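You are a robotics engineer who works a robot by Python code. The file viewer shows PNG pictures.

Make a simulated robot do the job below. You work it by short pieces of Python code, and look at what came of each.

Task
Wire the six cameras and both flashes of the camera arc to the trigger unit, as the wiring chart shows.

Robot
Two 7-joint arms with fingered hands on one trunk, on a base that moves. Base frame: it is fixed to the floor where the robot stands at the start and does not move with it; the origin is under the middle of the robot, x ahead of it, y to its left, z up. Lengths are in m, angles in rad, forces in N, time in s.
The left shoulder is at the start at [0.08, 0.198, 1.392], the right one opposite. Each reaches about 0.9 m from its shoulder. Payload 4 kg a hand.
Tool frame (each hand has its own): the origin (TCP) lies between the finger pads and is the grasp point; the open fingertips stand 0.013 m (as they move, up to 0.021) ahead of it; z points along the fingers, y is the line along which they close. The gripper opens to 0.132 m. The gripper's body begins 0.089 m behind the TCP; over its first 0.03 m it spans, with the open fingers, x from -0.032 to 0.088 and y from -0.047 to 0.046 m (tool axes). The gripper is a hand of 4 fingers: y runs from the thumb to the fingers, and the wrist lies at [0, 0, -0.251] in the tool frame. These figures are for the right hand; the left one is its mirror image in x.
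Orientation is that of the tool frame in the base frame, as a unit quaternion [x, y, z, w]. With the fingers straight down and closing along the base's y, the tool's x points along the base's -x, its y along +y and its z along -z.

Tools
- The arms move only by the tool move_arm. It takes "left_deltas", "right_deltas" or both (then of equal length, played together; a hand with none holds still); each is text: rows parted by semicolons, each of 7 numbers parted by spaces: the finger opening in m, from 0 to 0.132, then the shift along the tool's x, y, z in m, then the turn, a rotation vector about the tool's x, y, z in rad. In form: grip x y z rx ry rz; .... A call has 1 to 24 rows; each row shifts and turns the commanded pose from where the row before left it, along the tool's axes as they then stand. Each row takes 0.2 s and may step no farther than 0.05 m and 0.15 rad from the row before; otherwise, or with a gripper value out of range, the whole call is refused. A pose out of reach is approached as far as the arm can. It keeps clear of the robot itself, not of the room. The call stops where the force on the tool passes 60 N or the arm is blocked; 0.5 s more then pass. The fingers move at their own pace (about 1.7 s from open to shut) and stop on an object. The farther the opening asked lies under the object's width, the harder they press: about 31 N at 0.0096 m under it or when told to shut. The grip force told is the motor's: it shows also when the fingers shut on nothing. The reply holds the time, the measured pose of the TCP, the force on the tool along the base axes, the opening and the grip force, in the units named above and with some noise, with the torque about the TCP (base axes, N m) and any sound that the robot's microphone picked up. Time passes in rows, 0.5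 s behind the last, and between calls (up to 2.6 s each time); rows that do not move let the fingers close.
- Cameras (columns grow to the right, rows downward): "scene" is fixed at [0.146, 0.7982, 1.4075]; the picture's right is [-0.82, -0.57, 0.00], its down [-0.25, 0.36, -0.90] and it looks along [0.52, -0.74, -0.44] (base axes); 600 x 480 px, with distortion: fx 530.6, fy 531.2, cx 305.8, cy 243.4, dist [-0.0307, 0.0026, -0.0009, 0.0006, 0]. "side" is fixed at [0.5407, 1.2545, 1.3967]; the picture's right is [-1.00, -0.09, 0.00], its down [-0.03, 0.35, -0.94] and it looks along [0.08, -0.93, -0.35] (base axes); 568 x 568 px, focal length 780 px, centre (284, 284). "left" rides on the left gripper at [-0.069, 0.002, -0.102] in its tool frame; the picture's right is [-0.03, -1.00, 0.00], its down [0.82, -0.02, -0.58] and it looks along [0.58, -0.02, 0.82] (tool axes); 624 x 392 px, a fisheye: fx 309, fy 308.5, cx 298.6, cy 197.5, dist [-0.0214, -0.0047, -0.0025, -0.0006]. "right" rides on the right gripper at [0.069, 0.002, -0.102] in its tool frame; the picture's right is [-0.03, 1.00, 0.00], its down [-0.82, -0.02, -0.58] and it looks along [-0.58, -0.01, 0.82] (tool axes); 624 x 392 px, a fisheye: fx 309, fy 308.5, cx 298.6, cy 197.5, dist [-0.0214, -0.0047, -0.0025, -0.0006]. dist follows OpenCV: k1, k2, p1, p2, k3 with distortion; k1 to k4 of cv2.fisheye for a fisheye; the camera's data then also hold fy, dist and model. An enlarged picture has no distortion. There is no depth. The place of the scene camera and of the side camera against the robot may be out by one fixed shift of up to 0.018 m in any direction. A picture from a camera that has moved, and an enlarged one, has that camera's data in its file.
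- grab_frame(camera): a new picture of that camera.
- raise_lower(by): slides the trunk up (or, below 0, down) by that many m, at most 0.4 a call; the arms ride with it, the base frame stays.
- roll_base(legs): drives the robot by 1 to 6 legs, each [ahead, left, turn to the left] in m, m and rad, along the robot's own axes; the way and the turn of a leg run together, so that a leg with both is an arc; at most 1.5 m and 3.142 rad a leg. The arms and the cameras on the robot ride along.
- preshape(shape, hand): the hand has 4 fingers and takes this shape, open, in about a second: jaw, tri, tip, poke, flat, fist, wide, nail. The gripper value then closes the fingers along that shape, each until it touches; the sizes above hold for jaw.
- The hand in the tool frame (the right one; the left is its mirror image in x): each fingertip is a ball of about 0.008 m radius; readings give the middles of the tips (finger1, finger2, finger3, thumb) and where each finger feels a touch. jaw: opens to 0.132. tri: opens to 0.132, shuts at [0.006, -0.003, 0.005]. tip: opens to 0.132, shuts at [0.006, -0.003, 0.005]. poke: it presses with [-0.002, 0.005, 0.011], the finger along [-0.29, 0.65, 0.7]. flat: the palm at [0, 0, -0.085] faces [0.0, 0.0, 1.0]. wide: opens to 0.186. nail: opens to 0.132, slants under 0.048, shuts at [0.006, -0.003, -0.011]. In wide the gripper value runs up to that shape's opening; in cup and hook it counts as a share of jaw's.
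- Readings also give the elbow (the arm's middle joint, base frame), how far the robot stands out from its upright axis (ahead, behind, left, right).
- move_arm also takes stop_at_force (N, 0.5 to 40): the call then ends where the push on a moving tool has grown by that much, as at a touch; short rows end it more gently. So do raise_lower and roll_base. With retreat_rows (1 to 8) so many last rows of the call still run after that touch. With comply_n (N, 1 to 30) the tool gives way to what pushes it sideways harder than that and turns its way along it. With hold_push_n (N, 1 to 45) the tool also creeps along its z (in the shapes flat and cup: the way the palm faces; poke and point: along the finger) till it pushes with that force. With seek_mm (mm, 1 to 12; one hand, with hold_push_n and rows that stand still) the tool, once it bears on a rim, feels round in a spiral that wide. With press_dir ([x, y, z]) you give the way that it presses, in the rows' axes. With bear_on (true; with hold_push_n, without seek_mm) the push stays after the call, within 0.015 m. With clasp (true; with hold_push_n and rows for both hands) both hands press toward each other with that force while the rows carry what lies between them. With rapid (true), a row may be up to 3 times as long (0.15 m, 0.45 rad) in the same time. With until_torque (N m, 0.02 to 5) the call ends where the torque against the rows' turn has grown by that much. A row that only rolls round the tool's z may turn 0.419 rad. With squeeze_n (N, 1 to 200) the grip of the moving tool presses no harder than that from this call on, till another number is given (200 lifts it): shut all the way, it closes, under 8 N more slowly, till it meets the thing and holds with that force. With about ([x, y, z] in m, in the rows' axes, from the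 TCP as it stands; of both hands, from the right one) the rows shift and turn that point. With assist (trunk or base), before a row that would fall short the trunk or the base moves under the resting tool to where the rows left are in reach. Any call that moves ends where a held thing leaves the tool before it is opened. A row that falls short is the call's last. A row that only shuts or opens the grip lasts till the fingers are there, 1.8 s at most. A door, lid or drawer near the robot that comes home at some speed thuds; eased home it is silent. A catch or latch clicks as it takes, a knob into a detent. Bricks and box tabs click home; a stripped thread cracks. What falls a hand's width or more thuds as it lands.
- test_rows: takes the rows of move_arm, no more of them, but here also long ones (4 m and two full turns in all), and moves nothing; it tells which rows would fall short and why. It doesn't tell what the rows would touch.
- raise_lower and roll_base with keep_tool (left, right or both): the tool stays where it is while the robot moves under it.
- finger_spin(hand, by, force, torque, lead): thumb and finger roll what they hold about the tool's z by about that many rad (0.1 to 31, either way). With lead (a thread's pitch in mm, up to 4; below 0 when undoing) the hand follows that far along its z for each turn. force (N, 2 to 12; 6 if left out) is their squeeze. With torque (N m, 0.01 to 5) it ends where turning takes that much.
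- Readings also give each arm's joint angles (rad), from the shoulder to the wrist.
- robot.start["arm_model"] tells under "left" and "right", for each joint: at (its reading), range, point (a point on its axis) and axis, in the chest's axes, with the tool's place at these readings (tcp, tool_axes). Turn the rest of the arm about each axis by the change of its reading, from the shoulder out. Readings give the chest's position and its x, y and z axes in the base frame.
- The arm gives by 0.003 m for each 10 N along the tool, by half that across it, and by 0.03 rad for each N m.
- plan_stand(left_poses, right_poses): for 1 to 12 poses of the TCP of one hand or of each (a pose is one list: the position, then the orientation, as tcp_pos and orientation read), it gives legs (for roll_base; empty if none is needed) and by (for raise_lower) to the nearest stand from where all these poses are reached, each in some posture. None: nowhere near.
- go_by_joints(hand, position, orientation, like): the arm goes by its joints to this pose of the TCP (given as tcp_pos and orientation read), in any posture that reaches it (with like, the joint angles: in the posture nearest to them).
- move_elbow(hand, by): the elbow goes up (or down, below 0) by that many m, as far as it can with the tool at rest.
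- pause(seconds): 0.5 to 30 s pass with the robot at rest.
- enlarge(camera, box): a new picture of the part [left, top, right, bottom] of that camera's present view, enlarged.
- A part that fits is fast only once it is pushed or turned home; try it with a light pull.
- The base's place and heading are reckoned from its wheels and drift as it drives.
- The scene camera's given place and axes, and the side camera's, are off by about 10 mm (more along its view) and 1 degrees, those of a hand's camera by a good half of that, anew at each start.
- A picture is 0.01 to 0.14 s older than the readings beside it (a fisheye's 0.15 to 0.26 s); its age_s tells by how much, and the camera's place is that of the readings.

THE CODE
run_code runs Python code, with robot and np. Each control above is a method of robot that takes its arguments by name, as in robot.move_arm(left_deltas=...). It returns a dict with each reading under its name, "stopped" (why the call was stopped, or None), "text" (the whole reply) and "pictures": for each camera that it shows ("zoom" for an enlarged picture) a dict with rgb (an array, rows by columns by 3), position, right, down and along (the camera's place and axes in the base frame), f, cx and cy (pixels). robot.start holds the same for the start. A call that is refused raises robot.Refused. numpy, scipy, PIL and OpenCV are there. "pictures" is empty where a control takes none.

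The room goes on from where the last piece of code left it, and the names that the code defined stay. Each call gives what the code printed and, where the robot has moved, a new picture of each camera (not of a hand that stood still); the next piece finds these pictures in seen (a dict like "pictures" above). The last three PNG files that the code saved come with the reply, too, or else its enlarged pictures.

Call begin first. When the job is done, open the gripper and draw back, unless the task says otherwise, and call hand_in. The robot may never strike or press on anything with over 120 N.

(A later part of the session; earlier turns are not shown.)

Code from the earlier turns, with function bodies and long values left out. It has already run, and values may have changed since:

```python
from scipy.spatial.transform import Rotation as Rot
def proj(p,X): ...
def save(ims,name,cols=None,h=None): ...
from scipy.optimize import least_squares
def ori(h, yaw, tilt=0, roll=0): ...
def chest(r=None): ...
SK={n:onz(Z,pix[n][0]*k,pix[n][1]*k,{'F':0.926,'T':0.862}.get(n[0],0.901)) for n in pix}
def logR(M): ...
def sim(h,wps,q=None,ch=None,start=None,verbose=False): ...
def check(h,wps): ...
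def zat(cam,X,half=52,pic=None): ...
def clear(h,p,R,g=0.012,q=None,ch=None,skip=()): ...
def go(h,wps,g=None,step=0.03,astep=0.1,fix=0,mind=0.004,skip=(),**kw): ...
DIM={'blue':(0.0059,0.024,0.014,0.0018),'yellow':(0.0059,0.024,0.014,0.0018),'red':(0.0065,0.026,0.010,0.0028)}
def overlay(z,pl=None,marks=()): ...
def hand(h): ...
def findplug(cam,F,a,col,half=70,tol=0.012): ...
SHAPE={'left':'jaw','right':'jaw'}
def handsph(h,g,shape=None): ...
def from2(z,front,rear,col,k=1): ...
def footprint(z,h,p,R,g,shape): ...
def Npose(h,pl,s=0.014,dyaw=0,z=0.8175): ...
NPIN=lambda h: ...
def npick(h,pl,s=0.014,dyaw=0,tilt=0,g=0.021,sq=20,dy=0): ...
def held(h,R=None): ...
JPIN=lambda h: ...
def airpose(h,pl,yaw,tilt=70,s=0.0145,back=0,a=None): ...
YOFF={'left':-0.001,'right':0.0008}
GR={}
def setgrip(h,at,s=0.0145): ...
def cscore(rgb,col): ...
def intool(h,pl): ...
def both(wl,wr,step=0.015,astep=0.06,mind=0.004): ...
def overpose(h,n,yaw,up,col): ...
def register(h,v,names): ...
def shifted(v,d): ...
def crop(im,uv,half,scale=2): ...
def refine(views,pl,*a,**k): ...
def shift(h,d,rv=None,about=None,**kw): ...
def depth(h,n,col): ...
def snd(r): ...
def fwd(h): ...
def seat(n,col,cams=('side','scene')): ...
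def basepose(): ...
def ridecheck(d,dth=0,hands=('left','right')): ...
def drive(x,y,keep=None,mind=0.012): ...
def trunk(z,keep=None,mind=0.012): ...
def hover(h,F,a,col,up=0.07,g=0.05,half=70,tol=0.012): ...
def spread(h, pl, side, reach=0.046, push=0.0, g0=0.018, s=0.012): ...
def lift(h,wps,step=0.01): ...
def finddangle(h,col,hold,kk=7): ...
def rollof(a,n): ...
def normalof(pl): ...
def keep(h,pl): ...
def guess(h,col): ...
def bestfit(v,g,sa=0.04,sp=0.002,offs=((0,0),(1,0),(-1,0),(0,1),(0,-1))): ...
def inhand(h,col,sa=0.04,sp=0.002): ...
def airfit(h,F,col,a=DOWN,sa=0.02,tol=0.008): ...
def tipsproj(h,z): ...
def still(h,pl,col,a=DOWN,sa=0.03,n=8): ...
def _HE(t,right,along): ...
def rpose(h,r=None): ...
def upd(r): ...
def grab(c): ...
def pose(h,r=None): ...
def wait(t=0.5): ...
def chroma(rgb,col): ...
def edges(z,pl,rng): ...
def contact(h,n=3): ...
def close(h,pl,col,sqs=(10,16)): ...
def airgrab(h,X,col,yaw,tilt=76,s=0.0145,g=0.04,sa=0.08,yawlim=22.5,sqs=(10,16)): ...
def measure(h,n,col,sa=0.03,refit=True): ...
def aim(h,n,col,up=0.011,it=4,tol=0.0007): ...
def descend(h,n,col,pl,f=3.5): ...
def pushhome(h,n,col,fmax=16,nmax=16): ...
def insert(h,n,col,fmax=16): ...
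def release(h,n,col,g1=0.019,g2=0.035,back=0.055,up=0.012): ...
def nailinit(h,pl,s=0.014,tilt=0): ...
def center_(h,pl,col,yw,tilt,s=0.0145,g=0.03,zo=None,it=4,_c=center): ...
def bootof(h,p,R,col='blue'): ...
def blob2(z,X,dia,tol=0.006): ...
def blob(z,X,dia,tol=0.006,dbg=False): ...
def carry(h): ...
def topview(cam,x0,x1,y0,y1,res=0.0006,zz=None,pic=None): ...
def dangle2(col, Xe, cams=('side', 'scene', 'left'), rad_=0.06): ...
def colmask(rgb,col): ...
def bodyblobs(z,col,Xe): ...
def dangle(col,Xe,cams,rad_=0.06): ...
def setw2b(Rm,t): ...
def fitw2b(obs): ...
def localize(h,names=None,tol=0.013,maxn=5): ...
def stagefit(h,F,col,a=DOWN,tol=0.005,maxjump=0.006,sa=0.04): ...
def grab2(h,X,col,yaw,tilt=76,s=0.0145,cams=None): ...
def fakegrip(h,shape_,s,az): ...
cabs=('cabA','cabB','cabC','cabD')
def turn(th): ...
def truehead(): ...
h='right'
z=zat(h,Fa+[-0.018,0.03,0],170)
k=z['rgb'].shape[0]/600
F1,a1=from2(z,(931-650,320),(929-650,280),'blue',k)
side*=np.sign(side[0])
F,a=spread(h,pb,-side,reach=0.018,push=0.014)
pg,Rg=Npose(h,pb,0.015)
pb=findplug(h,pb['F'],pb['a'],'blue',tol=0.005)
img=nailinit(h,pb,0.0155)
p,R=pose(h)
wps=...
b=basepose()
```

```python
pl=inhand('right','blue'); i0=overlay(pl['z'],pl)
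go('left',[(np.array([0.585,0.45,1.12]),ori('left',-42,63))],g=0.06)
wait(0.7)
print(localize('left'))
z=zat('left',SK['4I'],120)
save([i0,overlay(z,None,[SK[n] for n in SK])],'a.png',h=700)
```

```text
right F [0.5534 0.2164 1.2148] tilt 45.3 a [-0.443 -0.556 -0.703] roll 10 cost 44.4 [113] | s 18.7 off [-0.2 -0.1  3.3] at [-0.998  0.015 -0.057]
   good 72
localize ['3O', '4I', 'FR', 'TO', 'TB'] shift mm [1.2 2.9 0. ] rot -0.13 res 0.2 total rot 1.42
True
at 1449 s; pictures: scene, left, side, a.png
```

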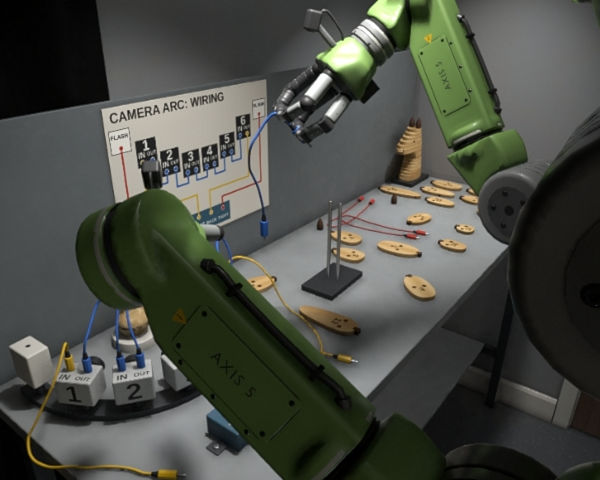

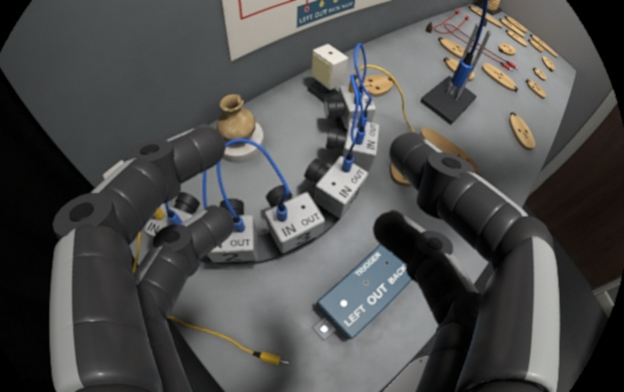

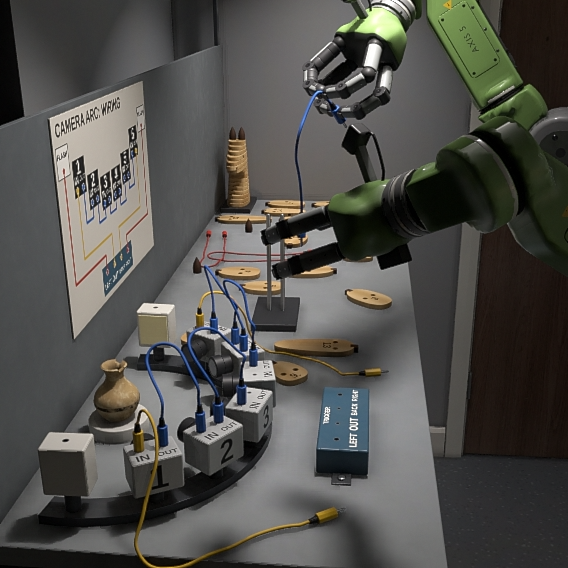

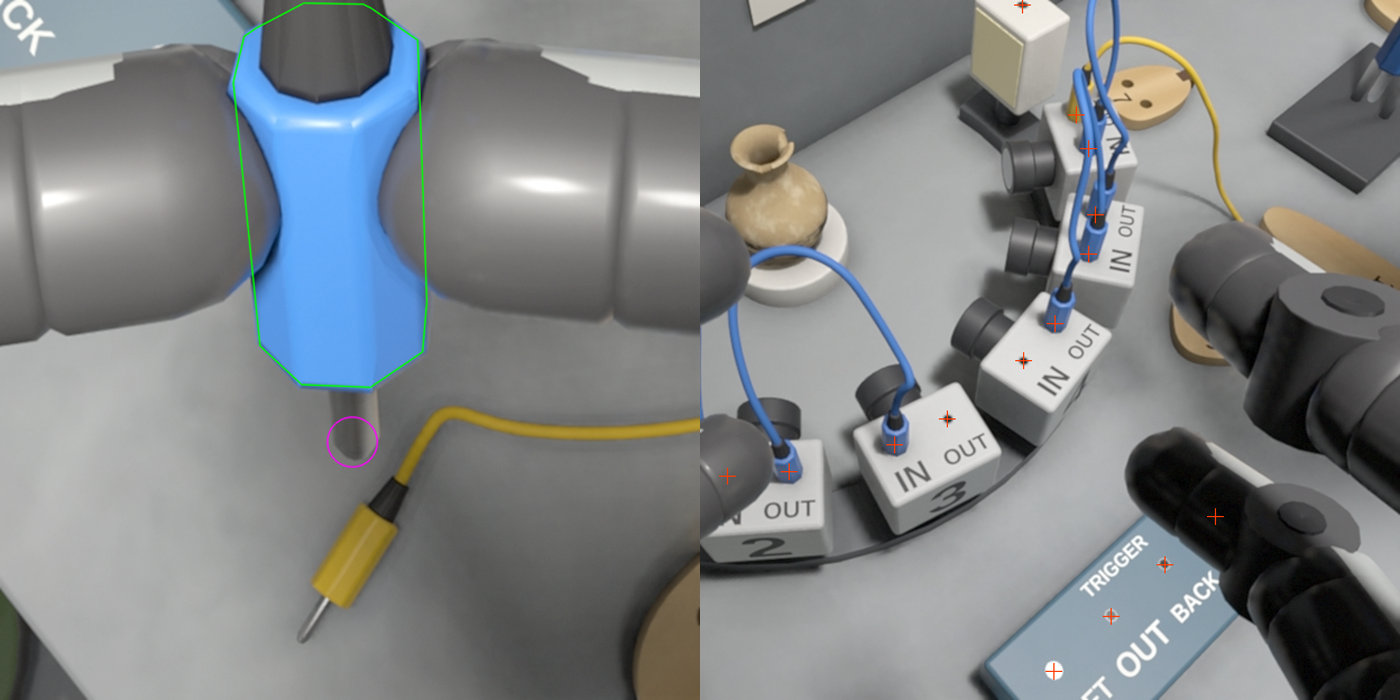

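```python
p,R=pose('right'); print(p)
lift('right',[(np.array([0.63,0.19,1.22]),ori('right',50,44))],step=0.008)
wait(2)
X=dangle('blue',pose('right')[0]+[0.015,0.03,-0.16],('side','left'),0.06)
pl=grab2('left',X,'blue',-50,72,s=0.017)
hand('left'); hand('right'); print(pose('right')[0]-pose('left')[0])
pr=inhand('right','blue'); keep('right',pr)
```

```text
[0.5733 0.2407 1.2363]
right w 0.0003 f 20.0 tips [[-0.0172, 0.0112, -0.0128], [-0.0174, -0.0101, -0.0111]] touch [None, [-0.0195, 0.0058, -0.0111], [-0.0179, -0.0057, -0.0102], None] F [-0.4, -1.4, -0.4]
dangle (np.float64(0.04753150698735502), array([0.6554, 0.2184, 1.0723]), [0.0031, 0.0031])
left F [0.659  0.2049 1.0532] tilt 0.5 a [-0.003  0.008 -1.   ] roll 39 cost 42.3 [171] | s 22.1 off [-24.   -3.2  74.4] at [0.951 0.009 0.308]
left F [0.6591 0.2048 1.0531] tilt 0.4 a [-0.002  0.007 -1.   ] roll 39 cost 44.8 [171] | s 22.2 off [-24.2  -3.2  74.5] at [0.951 0.009 0.309]
left F [0.6593 0.2047 1.0531] tilt 0.4 a [-0.001  0.006 -1.   ] roll 39 cost 44.4 [171] | s 22.3 off [-24.3  -3.2  74.5] at [0.951 0.009 0.31 ]
Traceback (most recent call last):
  File "code161", line 5, in <module>
    pl=grab2('left',X,'blue',-50,72,s=0.017)
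  File "code146", line 10, in grab2
    pl=stagefit(h,pl['F'],col,maxjump=0.012,tol=0.007)
  File "code146", line 6, in stagefit
    save([overlay(pl['z'],pl)],'a.png',h=500); raise RuntimeError('fit jumps')
                                               ^^^^^^^^^^^^^^^^^^^^^^^^^^^^^^^
RuntimeError: fit jumps
at 1459 s; pictures: scene, right, left, side, a.png
```

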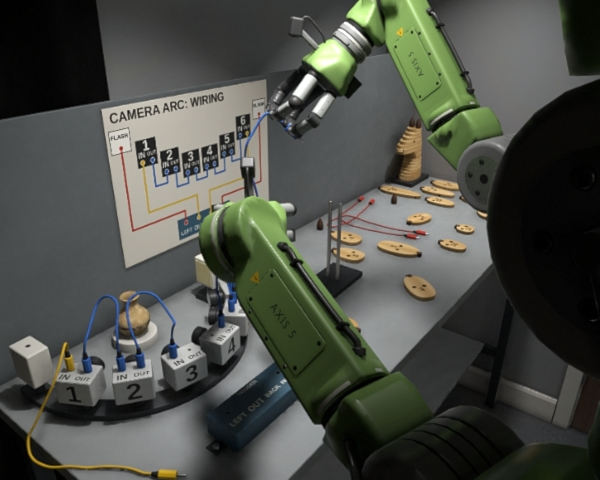

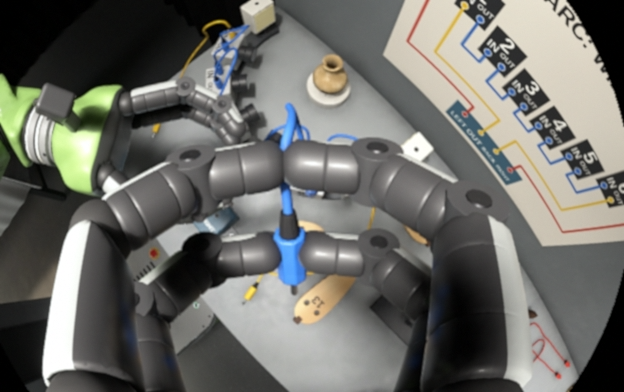

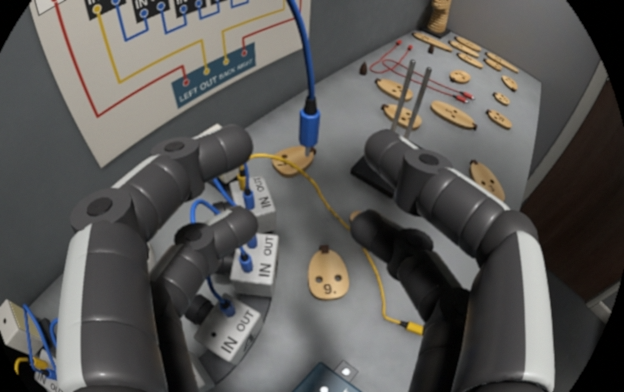

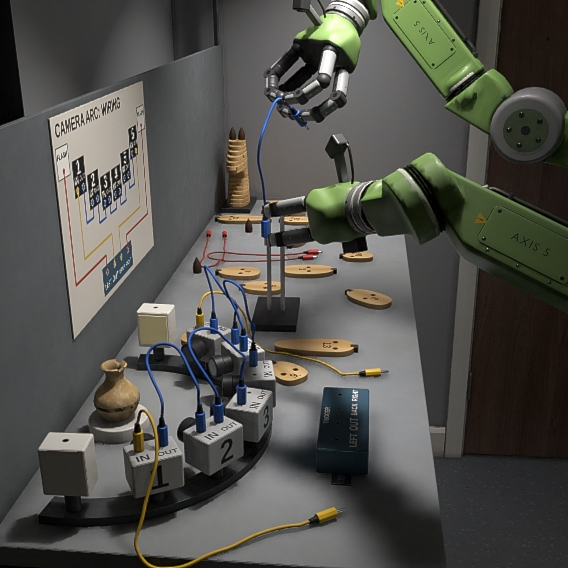

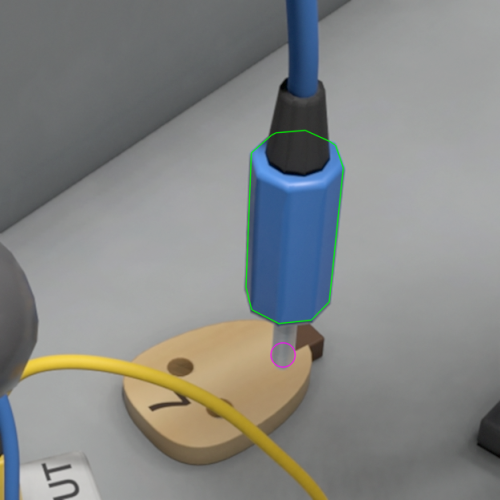

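```python
X=np.array([0.6591,0.2048,1.0531+0.012])
pl=grab2('left',X,'blue',-50,72,s=0.017)
hand('left'); hand('right'); print(pose('right')[0]-pose('left')[0])
pr=inhand('right','blue'); keep('right',pr)
save([overlay(pl['z'],pl),overlay(pr['z'],pr)],'a.png',h=500)
```

```text
left F [0.659  0.2054 1.0523] tilt 0.5 a [-0.002  0.009 -1.   ] roll 39 cost 61.1 [170] | s 13.3 off [-20.   -0.5  63.4] at [0.954 0.001 0.3  ]
left F [0.6588 0.2045 1.053 ] tilt 0.3 a [ 0.005 -0.    -1.   ] roll 39 cost 57.0 [156] | s 14.5 off [-7.4  1.2 22.5] at [0.95  0.001 0.311]
yaw -38.8
left F [0.6596 0.2046 1.0532] tilt 0.5 a [ 0.008  0.001 -1.   ] roll 38 cost 3.7 [149] | s 13.9 off [-2.8  0.5  8.7] at [0.95  0.007 0.311]
yaw -38.1
left F [0.6583 0.2043 1.0536] tilt 0.4 a [ 0.005  0.006 -1.   ] roll 38 cost 5.6 [144] | s 17.4 off [-0.3 -0.1  1. ] at [ 0.952 -0.     0.305]
left F [0.6587 0.2042 1.0523] tilt 0.3 a [ 0.003  0.005 -1.   ] roll 38 cost 5.2 [145] | s 17.8 off [ 0.1  0.9 -0.3] at [0.954 0.001 0.298]
  tips [[17.9, 11.0, 5.9], [18.1, -12.1, 6.2]] touch-tip [[-0.2, -5.0, 0.4], [-0.0, 5.6, -0.3]] f 5.0
  tips [[17.9, 11.0, 5.9], [18.0, -11.1, 6.4]] touch-tip [[0.6, -5.8, -0.1], [0.1, 4.7, -0.4]] f 9.2
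  tips [[17.7, 10.4, 5.3], [18.0, -11.1, 6.4]] touch-tip [[0.2, -5.3, 0.1], [-0.0, 5.3, -0.5]] f 16.0
left F [0.6586 0.2026 1.0488] tilt 4.5 a [-0.053  0.058 -0.997] roll 39 cost 68.8 [145] | s 21.2 off [-0.5 -0.6  2.1] at [0.974 0.008 0.225]
   good 91
left F [0.6587 0.2025 1.0484] tilt 4.9 a [-0.058  0.062 -0.996] roll 39 cost 65.2 [146] | s 21.6 off [-0.5 -0.6  2.4] at [0.976 0.008 0.218]
   good 87
left w 0.0016 f 16.0 tips [[0.0177, 0.0104, 0.0053], [0.018, -0.0111, 0.0064]] touch [None, [0.0179, 0.0055, 0.0054], [0.0182, -0.0056, 0.0058], None] F [-0.06, 0.19, -0.37]
right w 0.0003 f 19.9 tips [[-0.0172, 0.0112, -0.0128], [-0.0174, -0.0101, -0.0111]] touch [None, [-0.0199, 0.0065, -0.0101], [-0.0184, -0.0049, -0.0095], None] F [-0.03, 0.06, -0.2]
[-0.0301 -0.0132  0.1321]
right F [0.6084 0.1651 1.2013] tilt 48.9 a [-0.476 -0.584 -0.657] roll 6 cost 43.8 [110] | s 18.8 off [-0.2 -0.2  3.5] at [-0.998  0.013 -0.054]
   good 71
at 1476 s; pictures: scene, left, side, a.png
```

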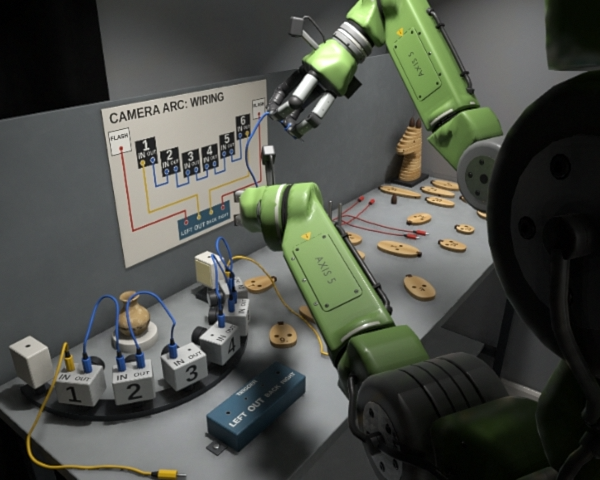

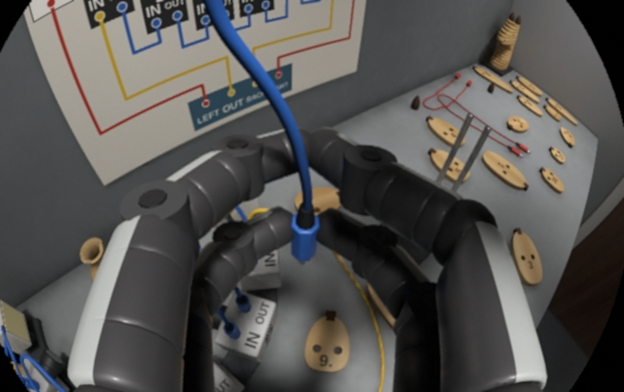

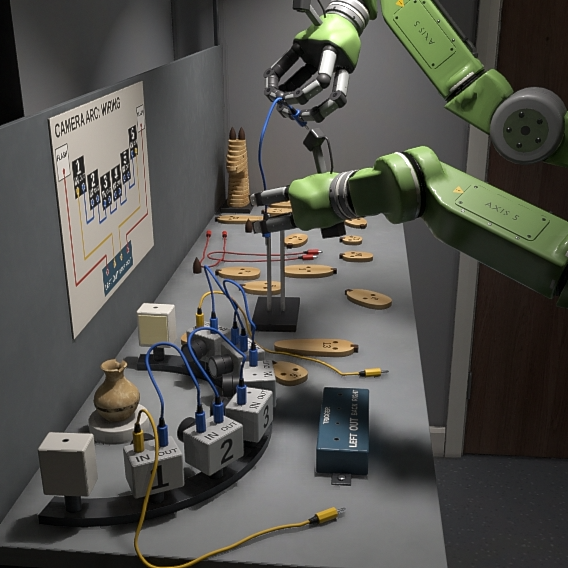

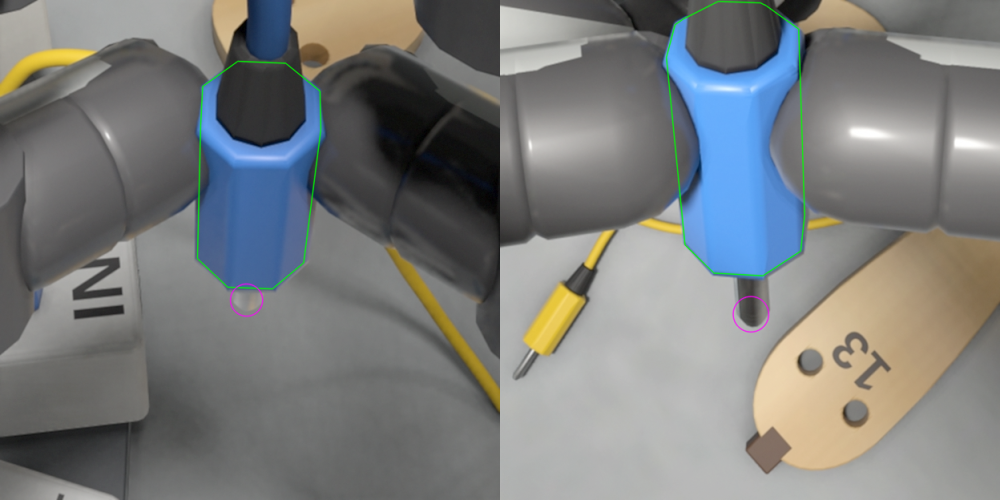

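```python
def handdist(pl_,Rl,pr_,Rr):
    A=handsph('left',0.003,SHAPE['left']); B=handsph('right',0.003,SHAPE['right'])
    a=A[:,:3]@Rl.T+pl_; b=B[:,:3]@Rr.T+pr_
    return (np.linalg.norm(a[:,None]-b[None],axis=2)-A[:,3][:,None]-B[:,3][None]).min()
def pairpath(wl,wr,n=4):
    pl0,Rl0=pose('left'); pr0,Rr0=pose('right')
    for (pl1,Rl1),(pr1,Rr1) in zip(wl,wr):
        hd=[];bd=[];cl=[]
        for i in range(1,n+1):
            t=i/n; a=pl0+(pl1-pl0)*t; A=Rl0@Rot.from_rotvec(logR(Rl0.T@Rl1)*t).as_matrix(); b=pr0+(pr1-pr0)*t; B=Rr0@Rot.from_rotvec(logR(Rr0.T@Rr1)*t).as_matrix()
            hd.append(handdist(a,A,b,B)); bd.append(np.linalg.norm(bootof('left',a,A)-bootof('right',b,B))); cl+= [clear('left',a,A,0.003),clear('right',b,B,0.003)]
        print('hands %.3f boots %.3f-%.3f'%(min(hd),min(bd),max(bd)),min(cl))
        pl0,Rl0,pr0,Rr0=pl1,Rl1,pr1,Rr1
po,Ro=overpose('right','3O',30,0.013,'blue')[:2]; ps,Rs=overpose('right','3O',30,-0.0138,'blue')[:2]; print(po)
A_=lambda *v: np.array(v,float)
wl=[(A_(0.655,0.34,1.10),ori('left',-45,62)),(A_(0.655,0.41,1.115),ori('left',-50,50)),(A_(0.652,0.44,1.10),ori('left',-50,44)),(A_(0.65,0.44,1.085),ori('left',-50,42))]
wr=[(A_(0.64,0.255,1.185),ori('right',45,55)),(A_(0.645,0.305,1.10),ori('right',38,72)),(A_(0.652,0.365,1.025),ori('right',32,86)),(po+[-0.004,0,0.025],Ro)]
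pairpath(wl,wr)
print(sim('left',wl,verbose=True)[:2],sim('right',wr+[(ps,Rs)],verbose=True)[:2], clear('right',ps,Rs,0.018))
```

```text
[0.6664 0.3819 0.9635]
hands 0.042 boots 0.126-0.135 (0.0518, 'cabD', 14)
hands 0.043 boots 0.103-0.114 (0.0691, 'cabD', 17)
hands 0.045 boots 0.099-0.103 (0.0333, 'cabD', 17)
hands 0.051 boots 0.104-0.109 (0.0276, 'cabB', 13)
   0.0 [-0.22 -0.23  1.19  1.1   0.95 -1.34  1.37]
   0.0 [-0.07 -0.06  1.24  0.99  1.17 -1.81  1.47]
   0.0 [-0.03 -0.03  1.23  0.94  1.19 -1.94  1.51]
   0.0 [-0.04 -0.02  1.21  0.95  1.17 -1.95  1.51]
   0.0 [ 0.21 -0.09  1.23  1.25  1.43 -2.05  1.66]
   0.0 [ 0.09 -0.32  0.86  1.57  1.15 -1.3   1.24]
   0.0 [-0.13 -0.27  0.47  1.57  1.13 -0.55  0.74]
   0.0 [-0.2  -0.04  0.08  1.56  1.75 -0.34  0.02]
   0.0 [-0.19  0.06 -0.04  1.42  2.24 -0.41 -0.47]
(np.float64(0.0), np.float64(0.17)) (np.float64(0.0), np.float64(0.44)) (0.0034, 'plug4O', 21)
at 1476 s; pictures: none, as the robot has not moved
```

```python
both(wl[:2],wr[:2],step=0.012); hand('left'); hand('right')
assert held('left') and held('right')
i0=zat('side',[0.66,0.36,1.12],120)
both(wl[2:],wr[2:],step=0.012); hand('left'); hand('right')
wait(0.5)
pr=inhand('right','blue'); keep('right',pr)
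save([i0,zat('side',[0.66,0.40,1.02],120),overlay(pr['z'],pr)],'a.png',h=600)
```

```text
left w 0.0015 f 16.0 tips [[0.0177, 0.0104, 0.0053], [0.018, -0.0111, 0.0064]] touch [None, [0.0176, 0.0051, 0.0055], [0.0179, -0.006, 0.0065], None] F [0.0, 0.2, -0.7]
right w 0.0003 f 20.0 tips [[-0.0172, 0.0112, -0.0128], [-0.0174, -0.0101, -0.0111]] touch [None, [-0.0189, 0.0057, -0.0099], [-0.0184, -0.0043, -0.0088], None] F [-0.8, -0.5, -0.1]
left w 0.0015 f 15.6 tips [[0.0177, 0.0104, 0.0053], [0.018, -0.0111, 0.0064]] touch [None, [0.0177, 0.0045, 0.0044], [0.0184, -0.0061, 0.0058], None] F [0.0, -0.2, -0.1]
right w 0.0003 f 19.7 tips [[-0.0181, 0.011, -0.0121], [-0.0174, -0.0101, -0.0111]] touch [None, [-0.019, 0.0064, -0.0094], [-0.0177, -0.0048, -0.0092], None] F [0.7, 0.1, 0.0]
right F [0.6579 0.3796 0.9526] tilt 0.4 a [-0.006  0.003 -1.   ] roll 25 cost 48.4 [103] | s 19.2 off [-0.2 -0.1  4.4] at [-0.999  0.011 -0.05 ]
   good 65
at 1485 s; pictures: scene, right, left, side, a.png
```

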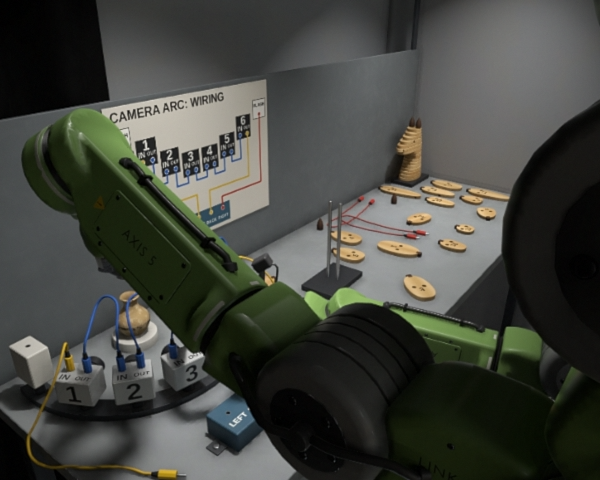

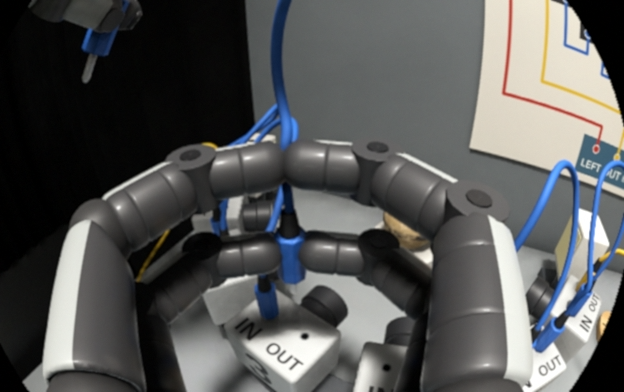

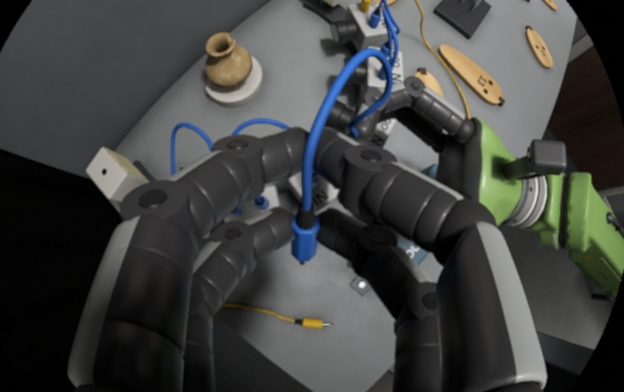

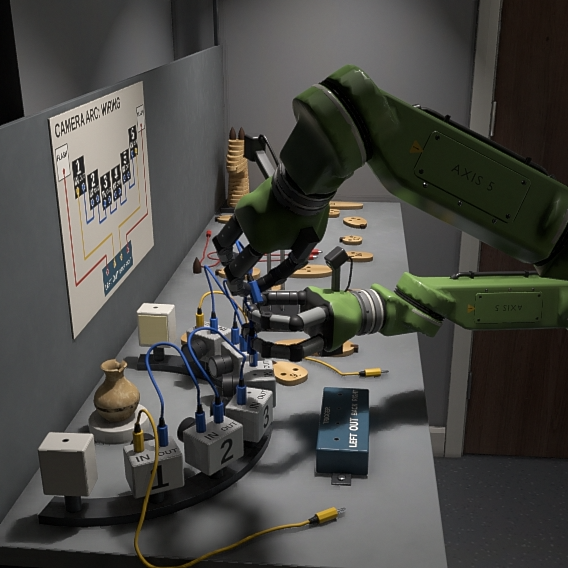

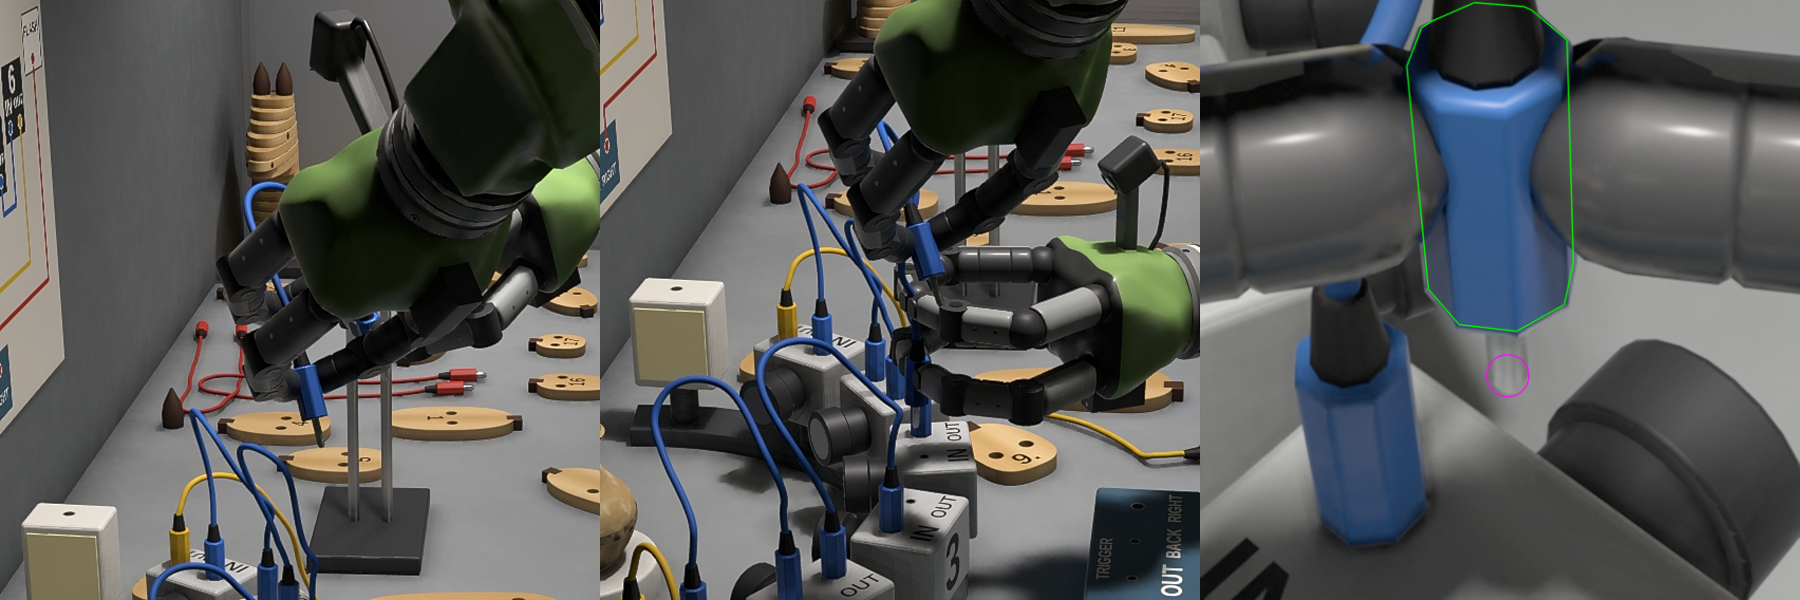

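```python
h='right'
po,Ro=overpose('right','3O',30,0.013,'blue')[:2]
pL,RL_=pose('left')
both([(pL+[0,0,-0.018],RL_)],[(po+[0,0,0.002],Ro)],step=0.008,mind=0.002)
pl=aim(h,'3O','blue'); hand(h)
v=zat('side',pl['F']+[0,0,0.005],47)
save([overlay(pl['z'],pl),overlay(v,pl)],'a.png',h=600)
```

```text
right F [0.6605 0.3786 0.9283] tilt 0.4 a [-0.005  0.003 -1.   ] roll 25 cost 41.9 [91] | s 17.9 off [-0.2  0.2  3.8] at [-0.998  0.003 -0.061]
  reg [0.3 2.2 1. ] tip-socket mm [ 0.1  1.8 16.2] tilt 0.4
  reg [1.8 1.8 2. ] tip-socket mm [1.  0.6 9.3] tilt 0.4
  reg [1.1 0.8 1. ] tip-socket mm [ 0.6  0.1 12. ] tilt 0.3
right w 0.0003 f 20.0 tips [[-0.0181, 0.011, -0.0121], [-0.0174, -0.0101, -0.0111]] touch [None, [-0.0189, 0.0053, -0.0089], [-0.0183, -0.0045, -0.0096], None] F [-0.12, -0.06, -0.24]
at 1489 s; pictures: scene, right, left, side, a.png
```

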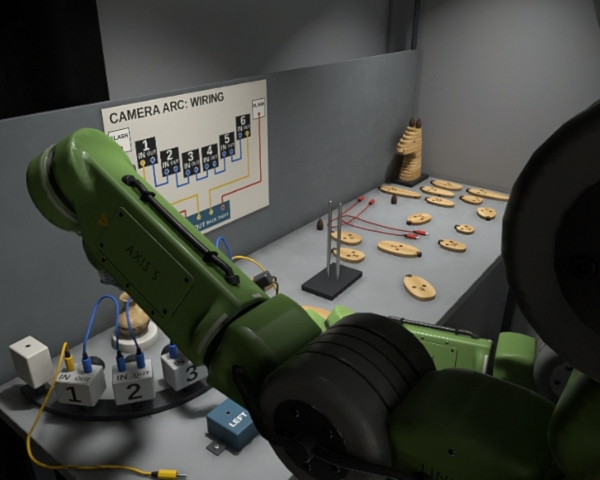

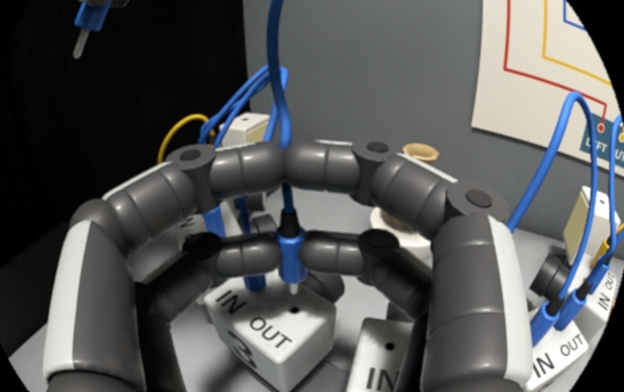

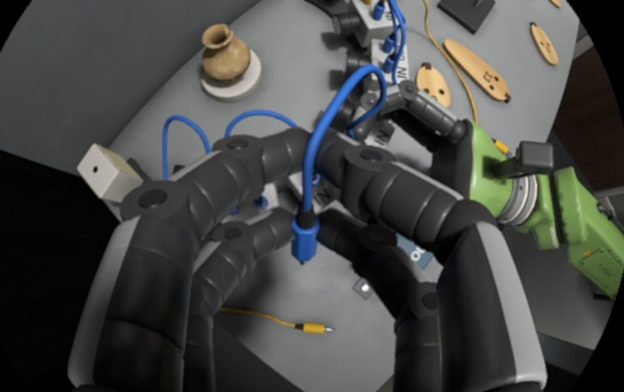

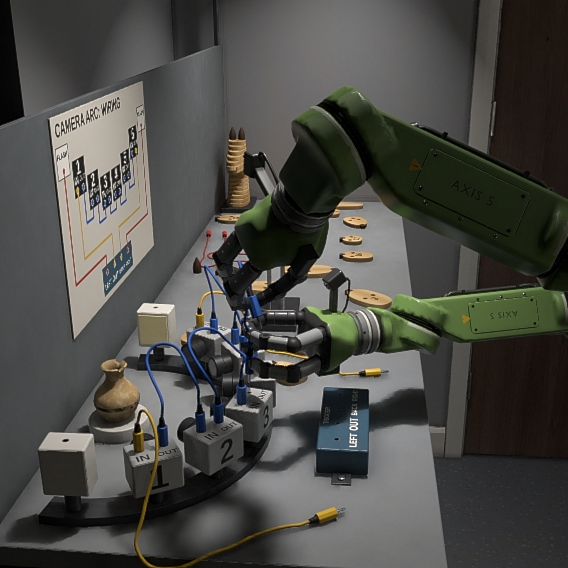

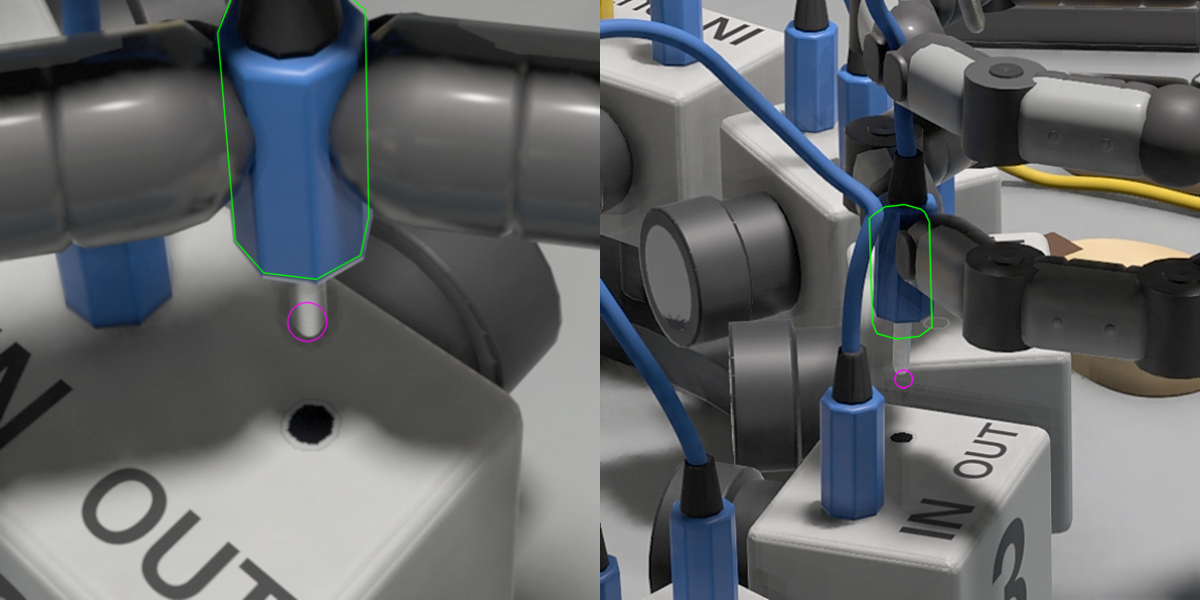

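```python
ok,img=insert(h,'3O','blue')
print(ok); hand(h); hand('left')
ims=[img,zat(h,SK['3O']+[0,0,0.01],60)]
if ok:
    p,R=pose(h); print(clear(h,p,R,0.018))
    release(h,'3O','blue',g1=0.018,g2=0.018,back=0.05,up=0.018)
    ims+=[zat(h,SK['3O']+[0,0,0.01],60)]+seat('3O','blue',('side',))
save(ims,'a.png',h=400)
```

```text
right F [0.66   0.3782 0.9242] tilt 0.5 a [-0.008  0.002 -1.   ] roll 26 cost 42.7 [98] | s 17.9 off [-0.2  0.2  3.8] at [-0.998  0.002 -0.063]
  reg [1.1 0.8 1. ] tip-socket mm [ 0.5  0.1 12. ] tilt 0.5
STOPPED stopped in row 15 (right hand): the force on the tool changed by as much as was asked; the commanded pose now lies on the row's line, as far along as the tool got
  tip [ 0.  -2.5 -6.5] F [-0.4, 1.9, -0.5] []
  push [(np.float64(2.6), ''), (np.float64(3.2), ''), (np.float64(6.0), ''), (np.float64(5.1), ''), (np.float64(5.5), ''), (np.float64(9.2), ''), (np.float64(9.7), ''), (np.float64(10.6), ''), (np.float64(11.9), ''), (np.float64(12.2), ''), (np.float64(11.3), 'snap'), (np.float64(11.5), '')] tip [  0.6  -1.6 -17.2] F [ 0.95  2.07 11.52]
  back [np.float64(7.0), np.float64(1.7), np.float64(-0.7), np.float64(-0.5), np.float64(-2.9)] tip [ -0.7  -0.3 -16.4] []
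right w 0.0 f 20.0 tips [[-0.0181, 0.0117, -0.0106], [-0.0174, -0.0101, -0.0111]] touch [None, [-0.0195, 0.0059, -0.0068], [-0.0176, -0.0058, -0.0068], None] F [3.67, 1.4, -2.91]
True
right w 0.0 f 20.7 tips [[-0.0181, 0.0117, -0.0106], [-0.0174, -0.0101, -0.0111]] touch [None, [-0.0193, 0.0061, -0.0067], [-0.017, -0.0049, -0.0069], None] F [3.7, 1.1, -2.8]
left w 0.0016 f 15.9 tips [[0.0177, 0.0104, 0.0053], [0.018, -0.0111, 0.0064]] touch [None, [0.0181, 0.0045, 0.0056], [0.0181, -0.0057, 0.0053], None] F [-0.7, 0.8, -0.6]
(0.0033, 'cam4', 23)
  released [-0.4, 0.4, 0.3] []
at 1510 s; pictures: scene, right, side, a.png
```

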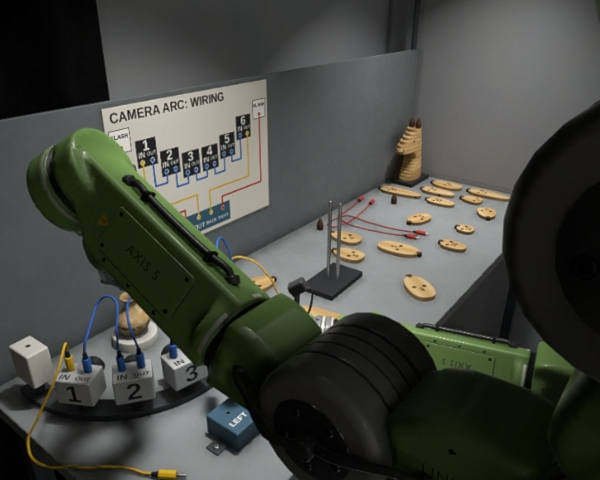

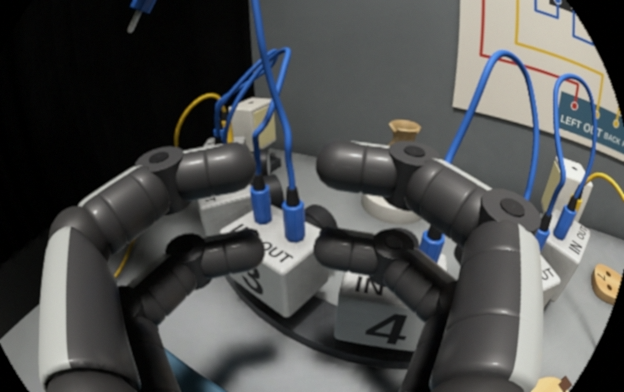

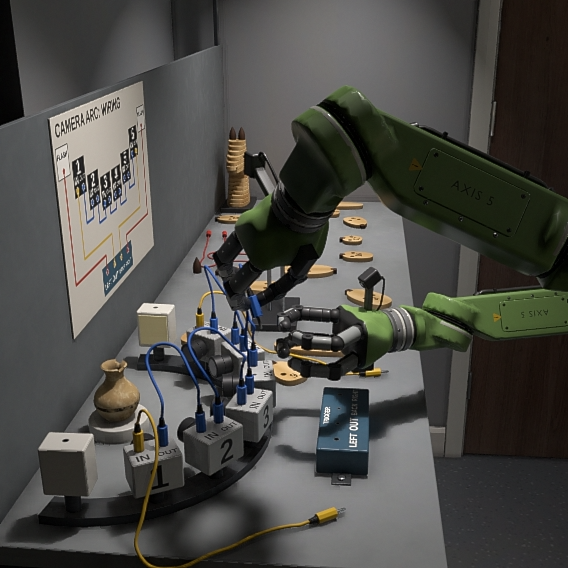

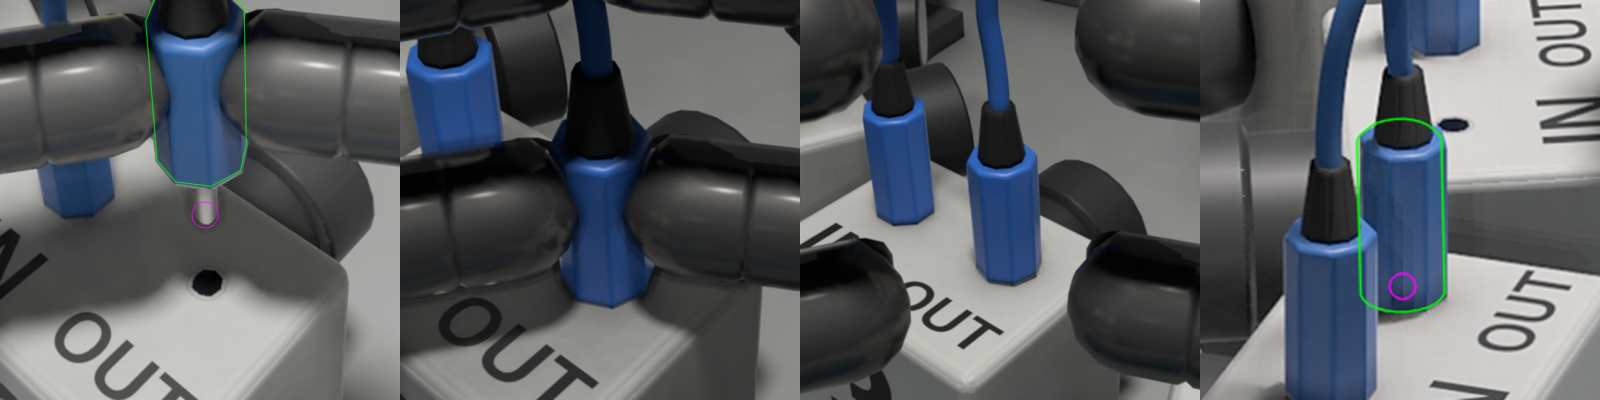

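```python
p,R=pose('right')
go('right',[(p+[-0.02,-0.03,0.05],ori('right',30,80)),(np.array([0.59,0.16,1.13]),ori('right',26,55))],g=0.02)
h='left'
pl=inhand(h,'blue'); 
v=zat('side',pl['F'],47)
keep(h,pl)
cp,cR=chest(); b=basepose()
for by in (0.26,0.2,0.14):
  for yaw in (-13,):
    ps,Rs=overpose(h,'4I',yaw,-0.0138,'blue')[:2]
    w=sim(h,[(ps+[-0.01,0.02,0.10],ori(h,-30,62)),(ps+[0,0,0.04],Rs),(ps,Rs)],ch=(cp+[0,by-b[1],0],cR)); q=w[2][-1]
    print(by,yaw,float(w[0]),float(w[1]),q.round(2))
for yaw in (-17,-15,-13,-11,-9):
    ps,Rs=overpose(h,'4I',yaw,-0.0138,'blue')[:2]
    print(yaw,clear(h,ps,Rs,0.004,skip=cabs),clear(h,ps,Rs,0.015,skip=cabs))
save([overlay(pl['z'],pl),overlay(v,pl)],'a.png',h=500)
```

```text
left F [0.6366 0.4544 1.0326] tilt 35.9 a [-0.381  0.447 -0.81 ] roll 43 cost 52.7 [140] | s 21.5 off [-0.5 -0.6  2.4] at [ 0.978 -0.003  0.208]
   good 94
0.26 -13 0.0 0.29 [-0.26 -0.37  0.65  1.28  0.04 -0.24  1.65]
0.2 -13 0.0 0.35 [-0.08 -0.36  0.58  1.36  0.75 -0.33  0.97]
0.14 -13 0.0 0.47 [ 0.11 -0.34  0.57  1.37  1.13 -0.5   0.66]
-17 (0.0012, 'plug3O', 18) (-0.0015, 'plug3O', 17)
-15 (0.002, 'plug3O', 17) (-0.0011, 'plug3O', 17)
-13 (0.0026, 'plug3O', 17) (-0.0004, 'plug3O', 17)
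-11 (0.0033, 'plug3O', 17) (0.0005, 'plug3O', 17)
-9 (0.0038, 'plug4O', 1) (0.0015, 'plug3O', 17)
at 1516 s; pictures: scene, right, side, a.png
```

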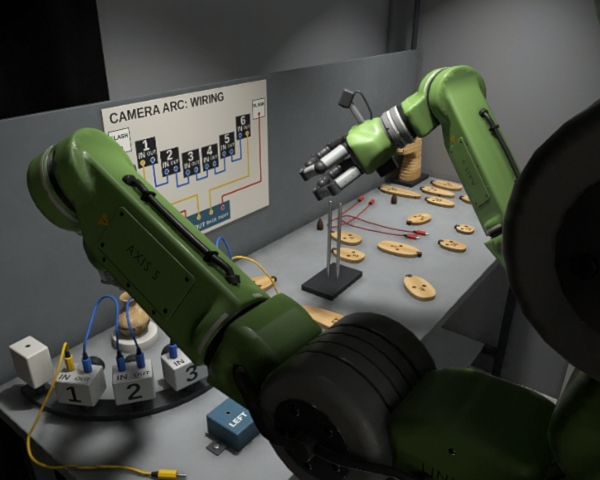

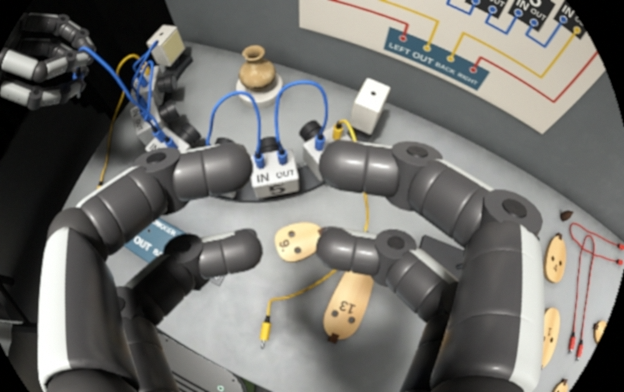

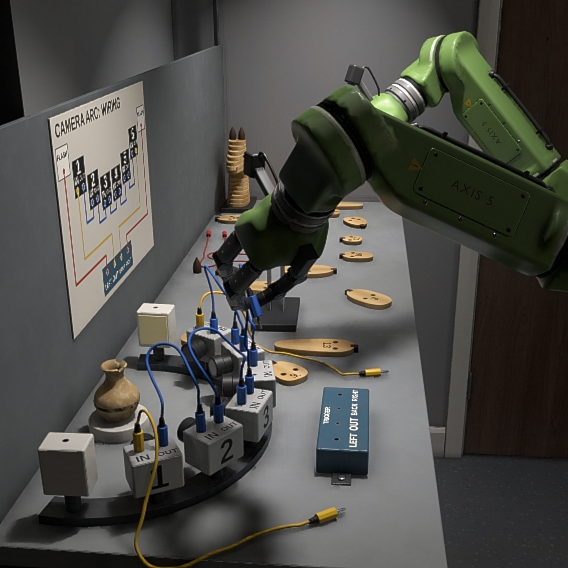

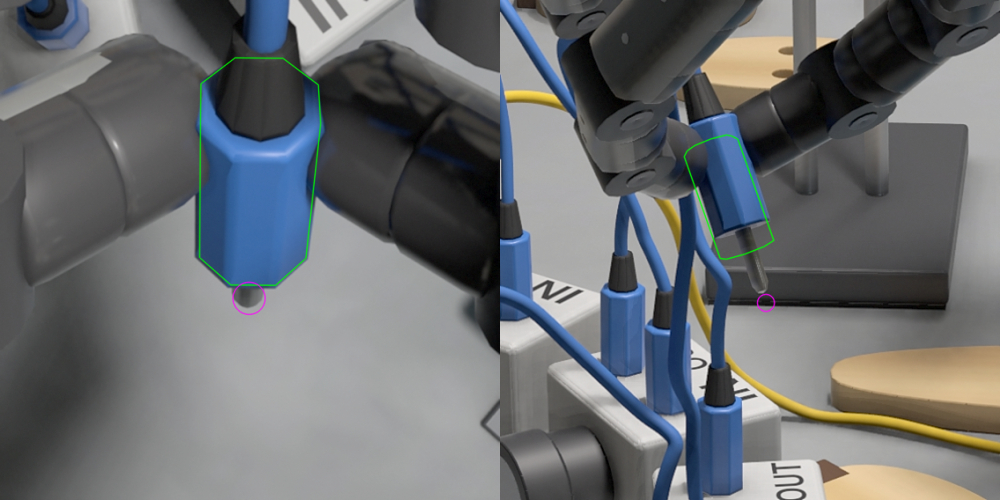

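```python
def fromGR(h,col):
    p,R=pose(h); Ft,at=GR[h]; F=p+R@Ft; a=R@at
    g=guess(h,col); g['F']=F; g['a']=a; g['tip']=F+a*DIM[col][2]; return g
at=np.array([0.953,0.0,0.30]); at/=np.linalg.norm(at)
GR[h]=(np.array([0.018,-0.0006,0.0055])+at*0.018,at)
g=fromGR(h,'blue')
save([overlay(pl['z'],g),overlay(v,g)],'a.png',h=600)
```

```text
at 1516 s; pictures: a.png
```

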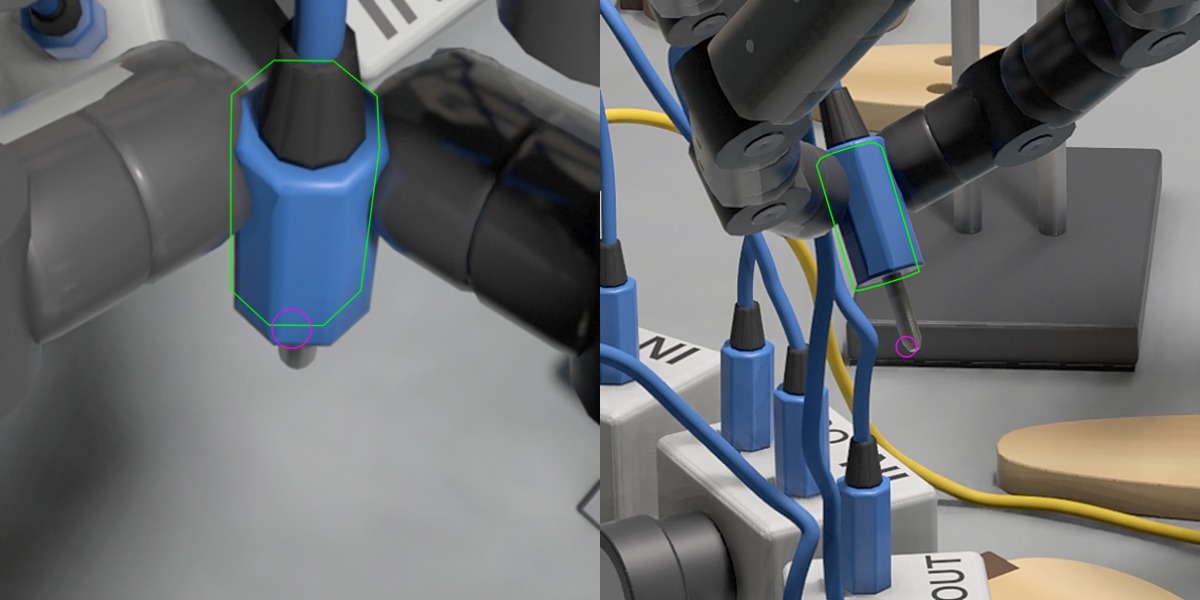

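```python
def axisfit(h,obs,col,zoff=0.0003,szo=0.0008,sside=0.0015):
    # obs: list of (pic,k,[(t,u,v,sigma_px)],is_fixed); t = distance along the axis from the front face
    p,R=pose(h); Ft0,at0=GR[h]; pin=np.array(NPIN(h) if SHAPE[h]=='nail' else JPIN(h))+[0,YOFF[h],0]
    def unpack(x):
        at=at0+[0,x[3],x[4]]; at/=np.linalg.norm(at); return Ft0+x[:3],at
    def res(x):
        Ft,at=unpack(x); r=[]
        for pic,k,pts,fixed in obs:
            for t,u,v_,sg in pts:
                X=p+R@(Ft+at*t)+(x[5:8] if fixed else 0); r+=list((proj(pic,X)/k-[u,v_])/sg)
        s=(Ft-pin)@at; off=Ft-at*s-pin
        return np.r_[r,(off[2]-zoff)/szo,off[1]/0.001,x[5:8]/sside]
    x=least_squares(res,np.zeros(8),x_scale=[1e-3]*3+[.02]*2+[1e-3]*3).x; Ft,at=unpack(x); s=(Ft-pin)@at
    print('s',round(s*1000,1),'off',((Ft-at*s-pin)*1000).round(1),'at',at.round(3),'side shift',(x[5:8]*1000).round(1),'res',res(x).round(1))
    return Ft,at
zh=pl['z']
GR[h]=axisfit(h,[(zh,zh['rgb'].shape[0]/600,[(-0.024,312,135,5),(0,303,290,5),(0.0138,298,350,3)],False),(v,v['rgb'].shape[0]/600,[(0.0138,911-600,343,3),(0,893-600,274,2),(-0.024,856-600,147,3),(-0.036,833-600,93,6)],True)],'blue')
g=fromGR(h,'blue')
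save([overlay(zh,g),overlay(v,g)],'a.png',h=600)
```

```text
s 19.3 off [ 0.2 -0.5 -0.6] at [ 0.952 -0.002  0.306] side shift [ 0.4 -1.2  1.5] res [ 0.1 -0.1 -0.1 -1.4 -0.1  0.5  1.3  2.3 -0.3  0.2 -0.9 -1.   0.2 -2.4 -1.1 -0.5  0.3 -0.8  1. ]
at 1516 s; pictures: a.png
```

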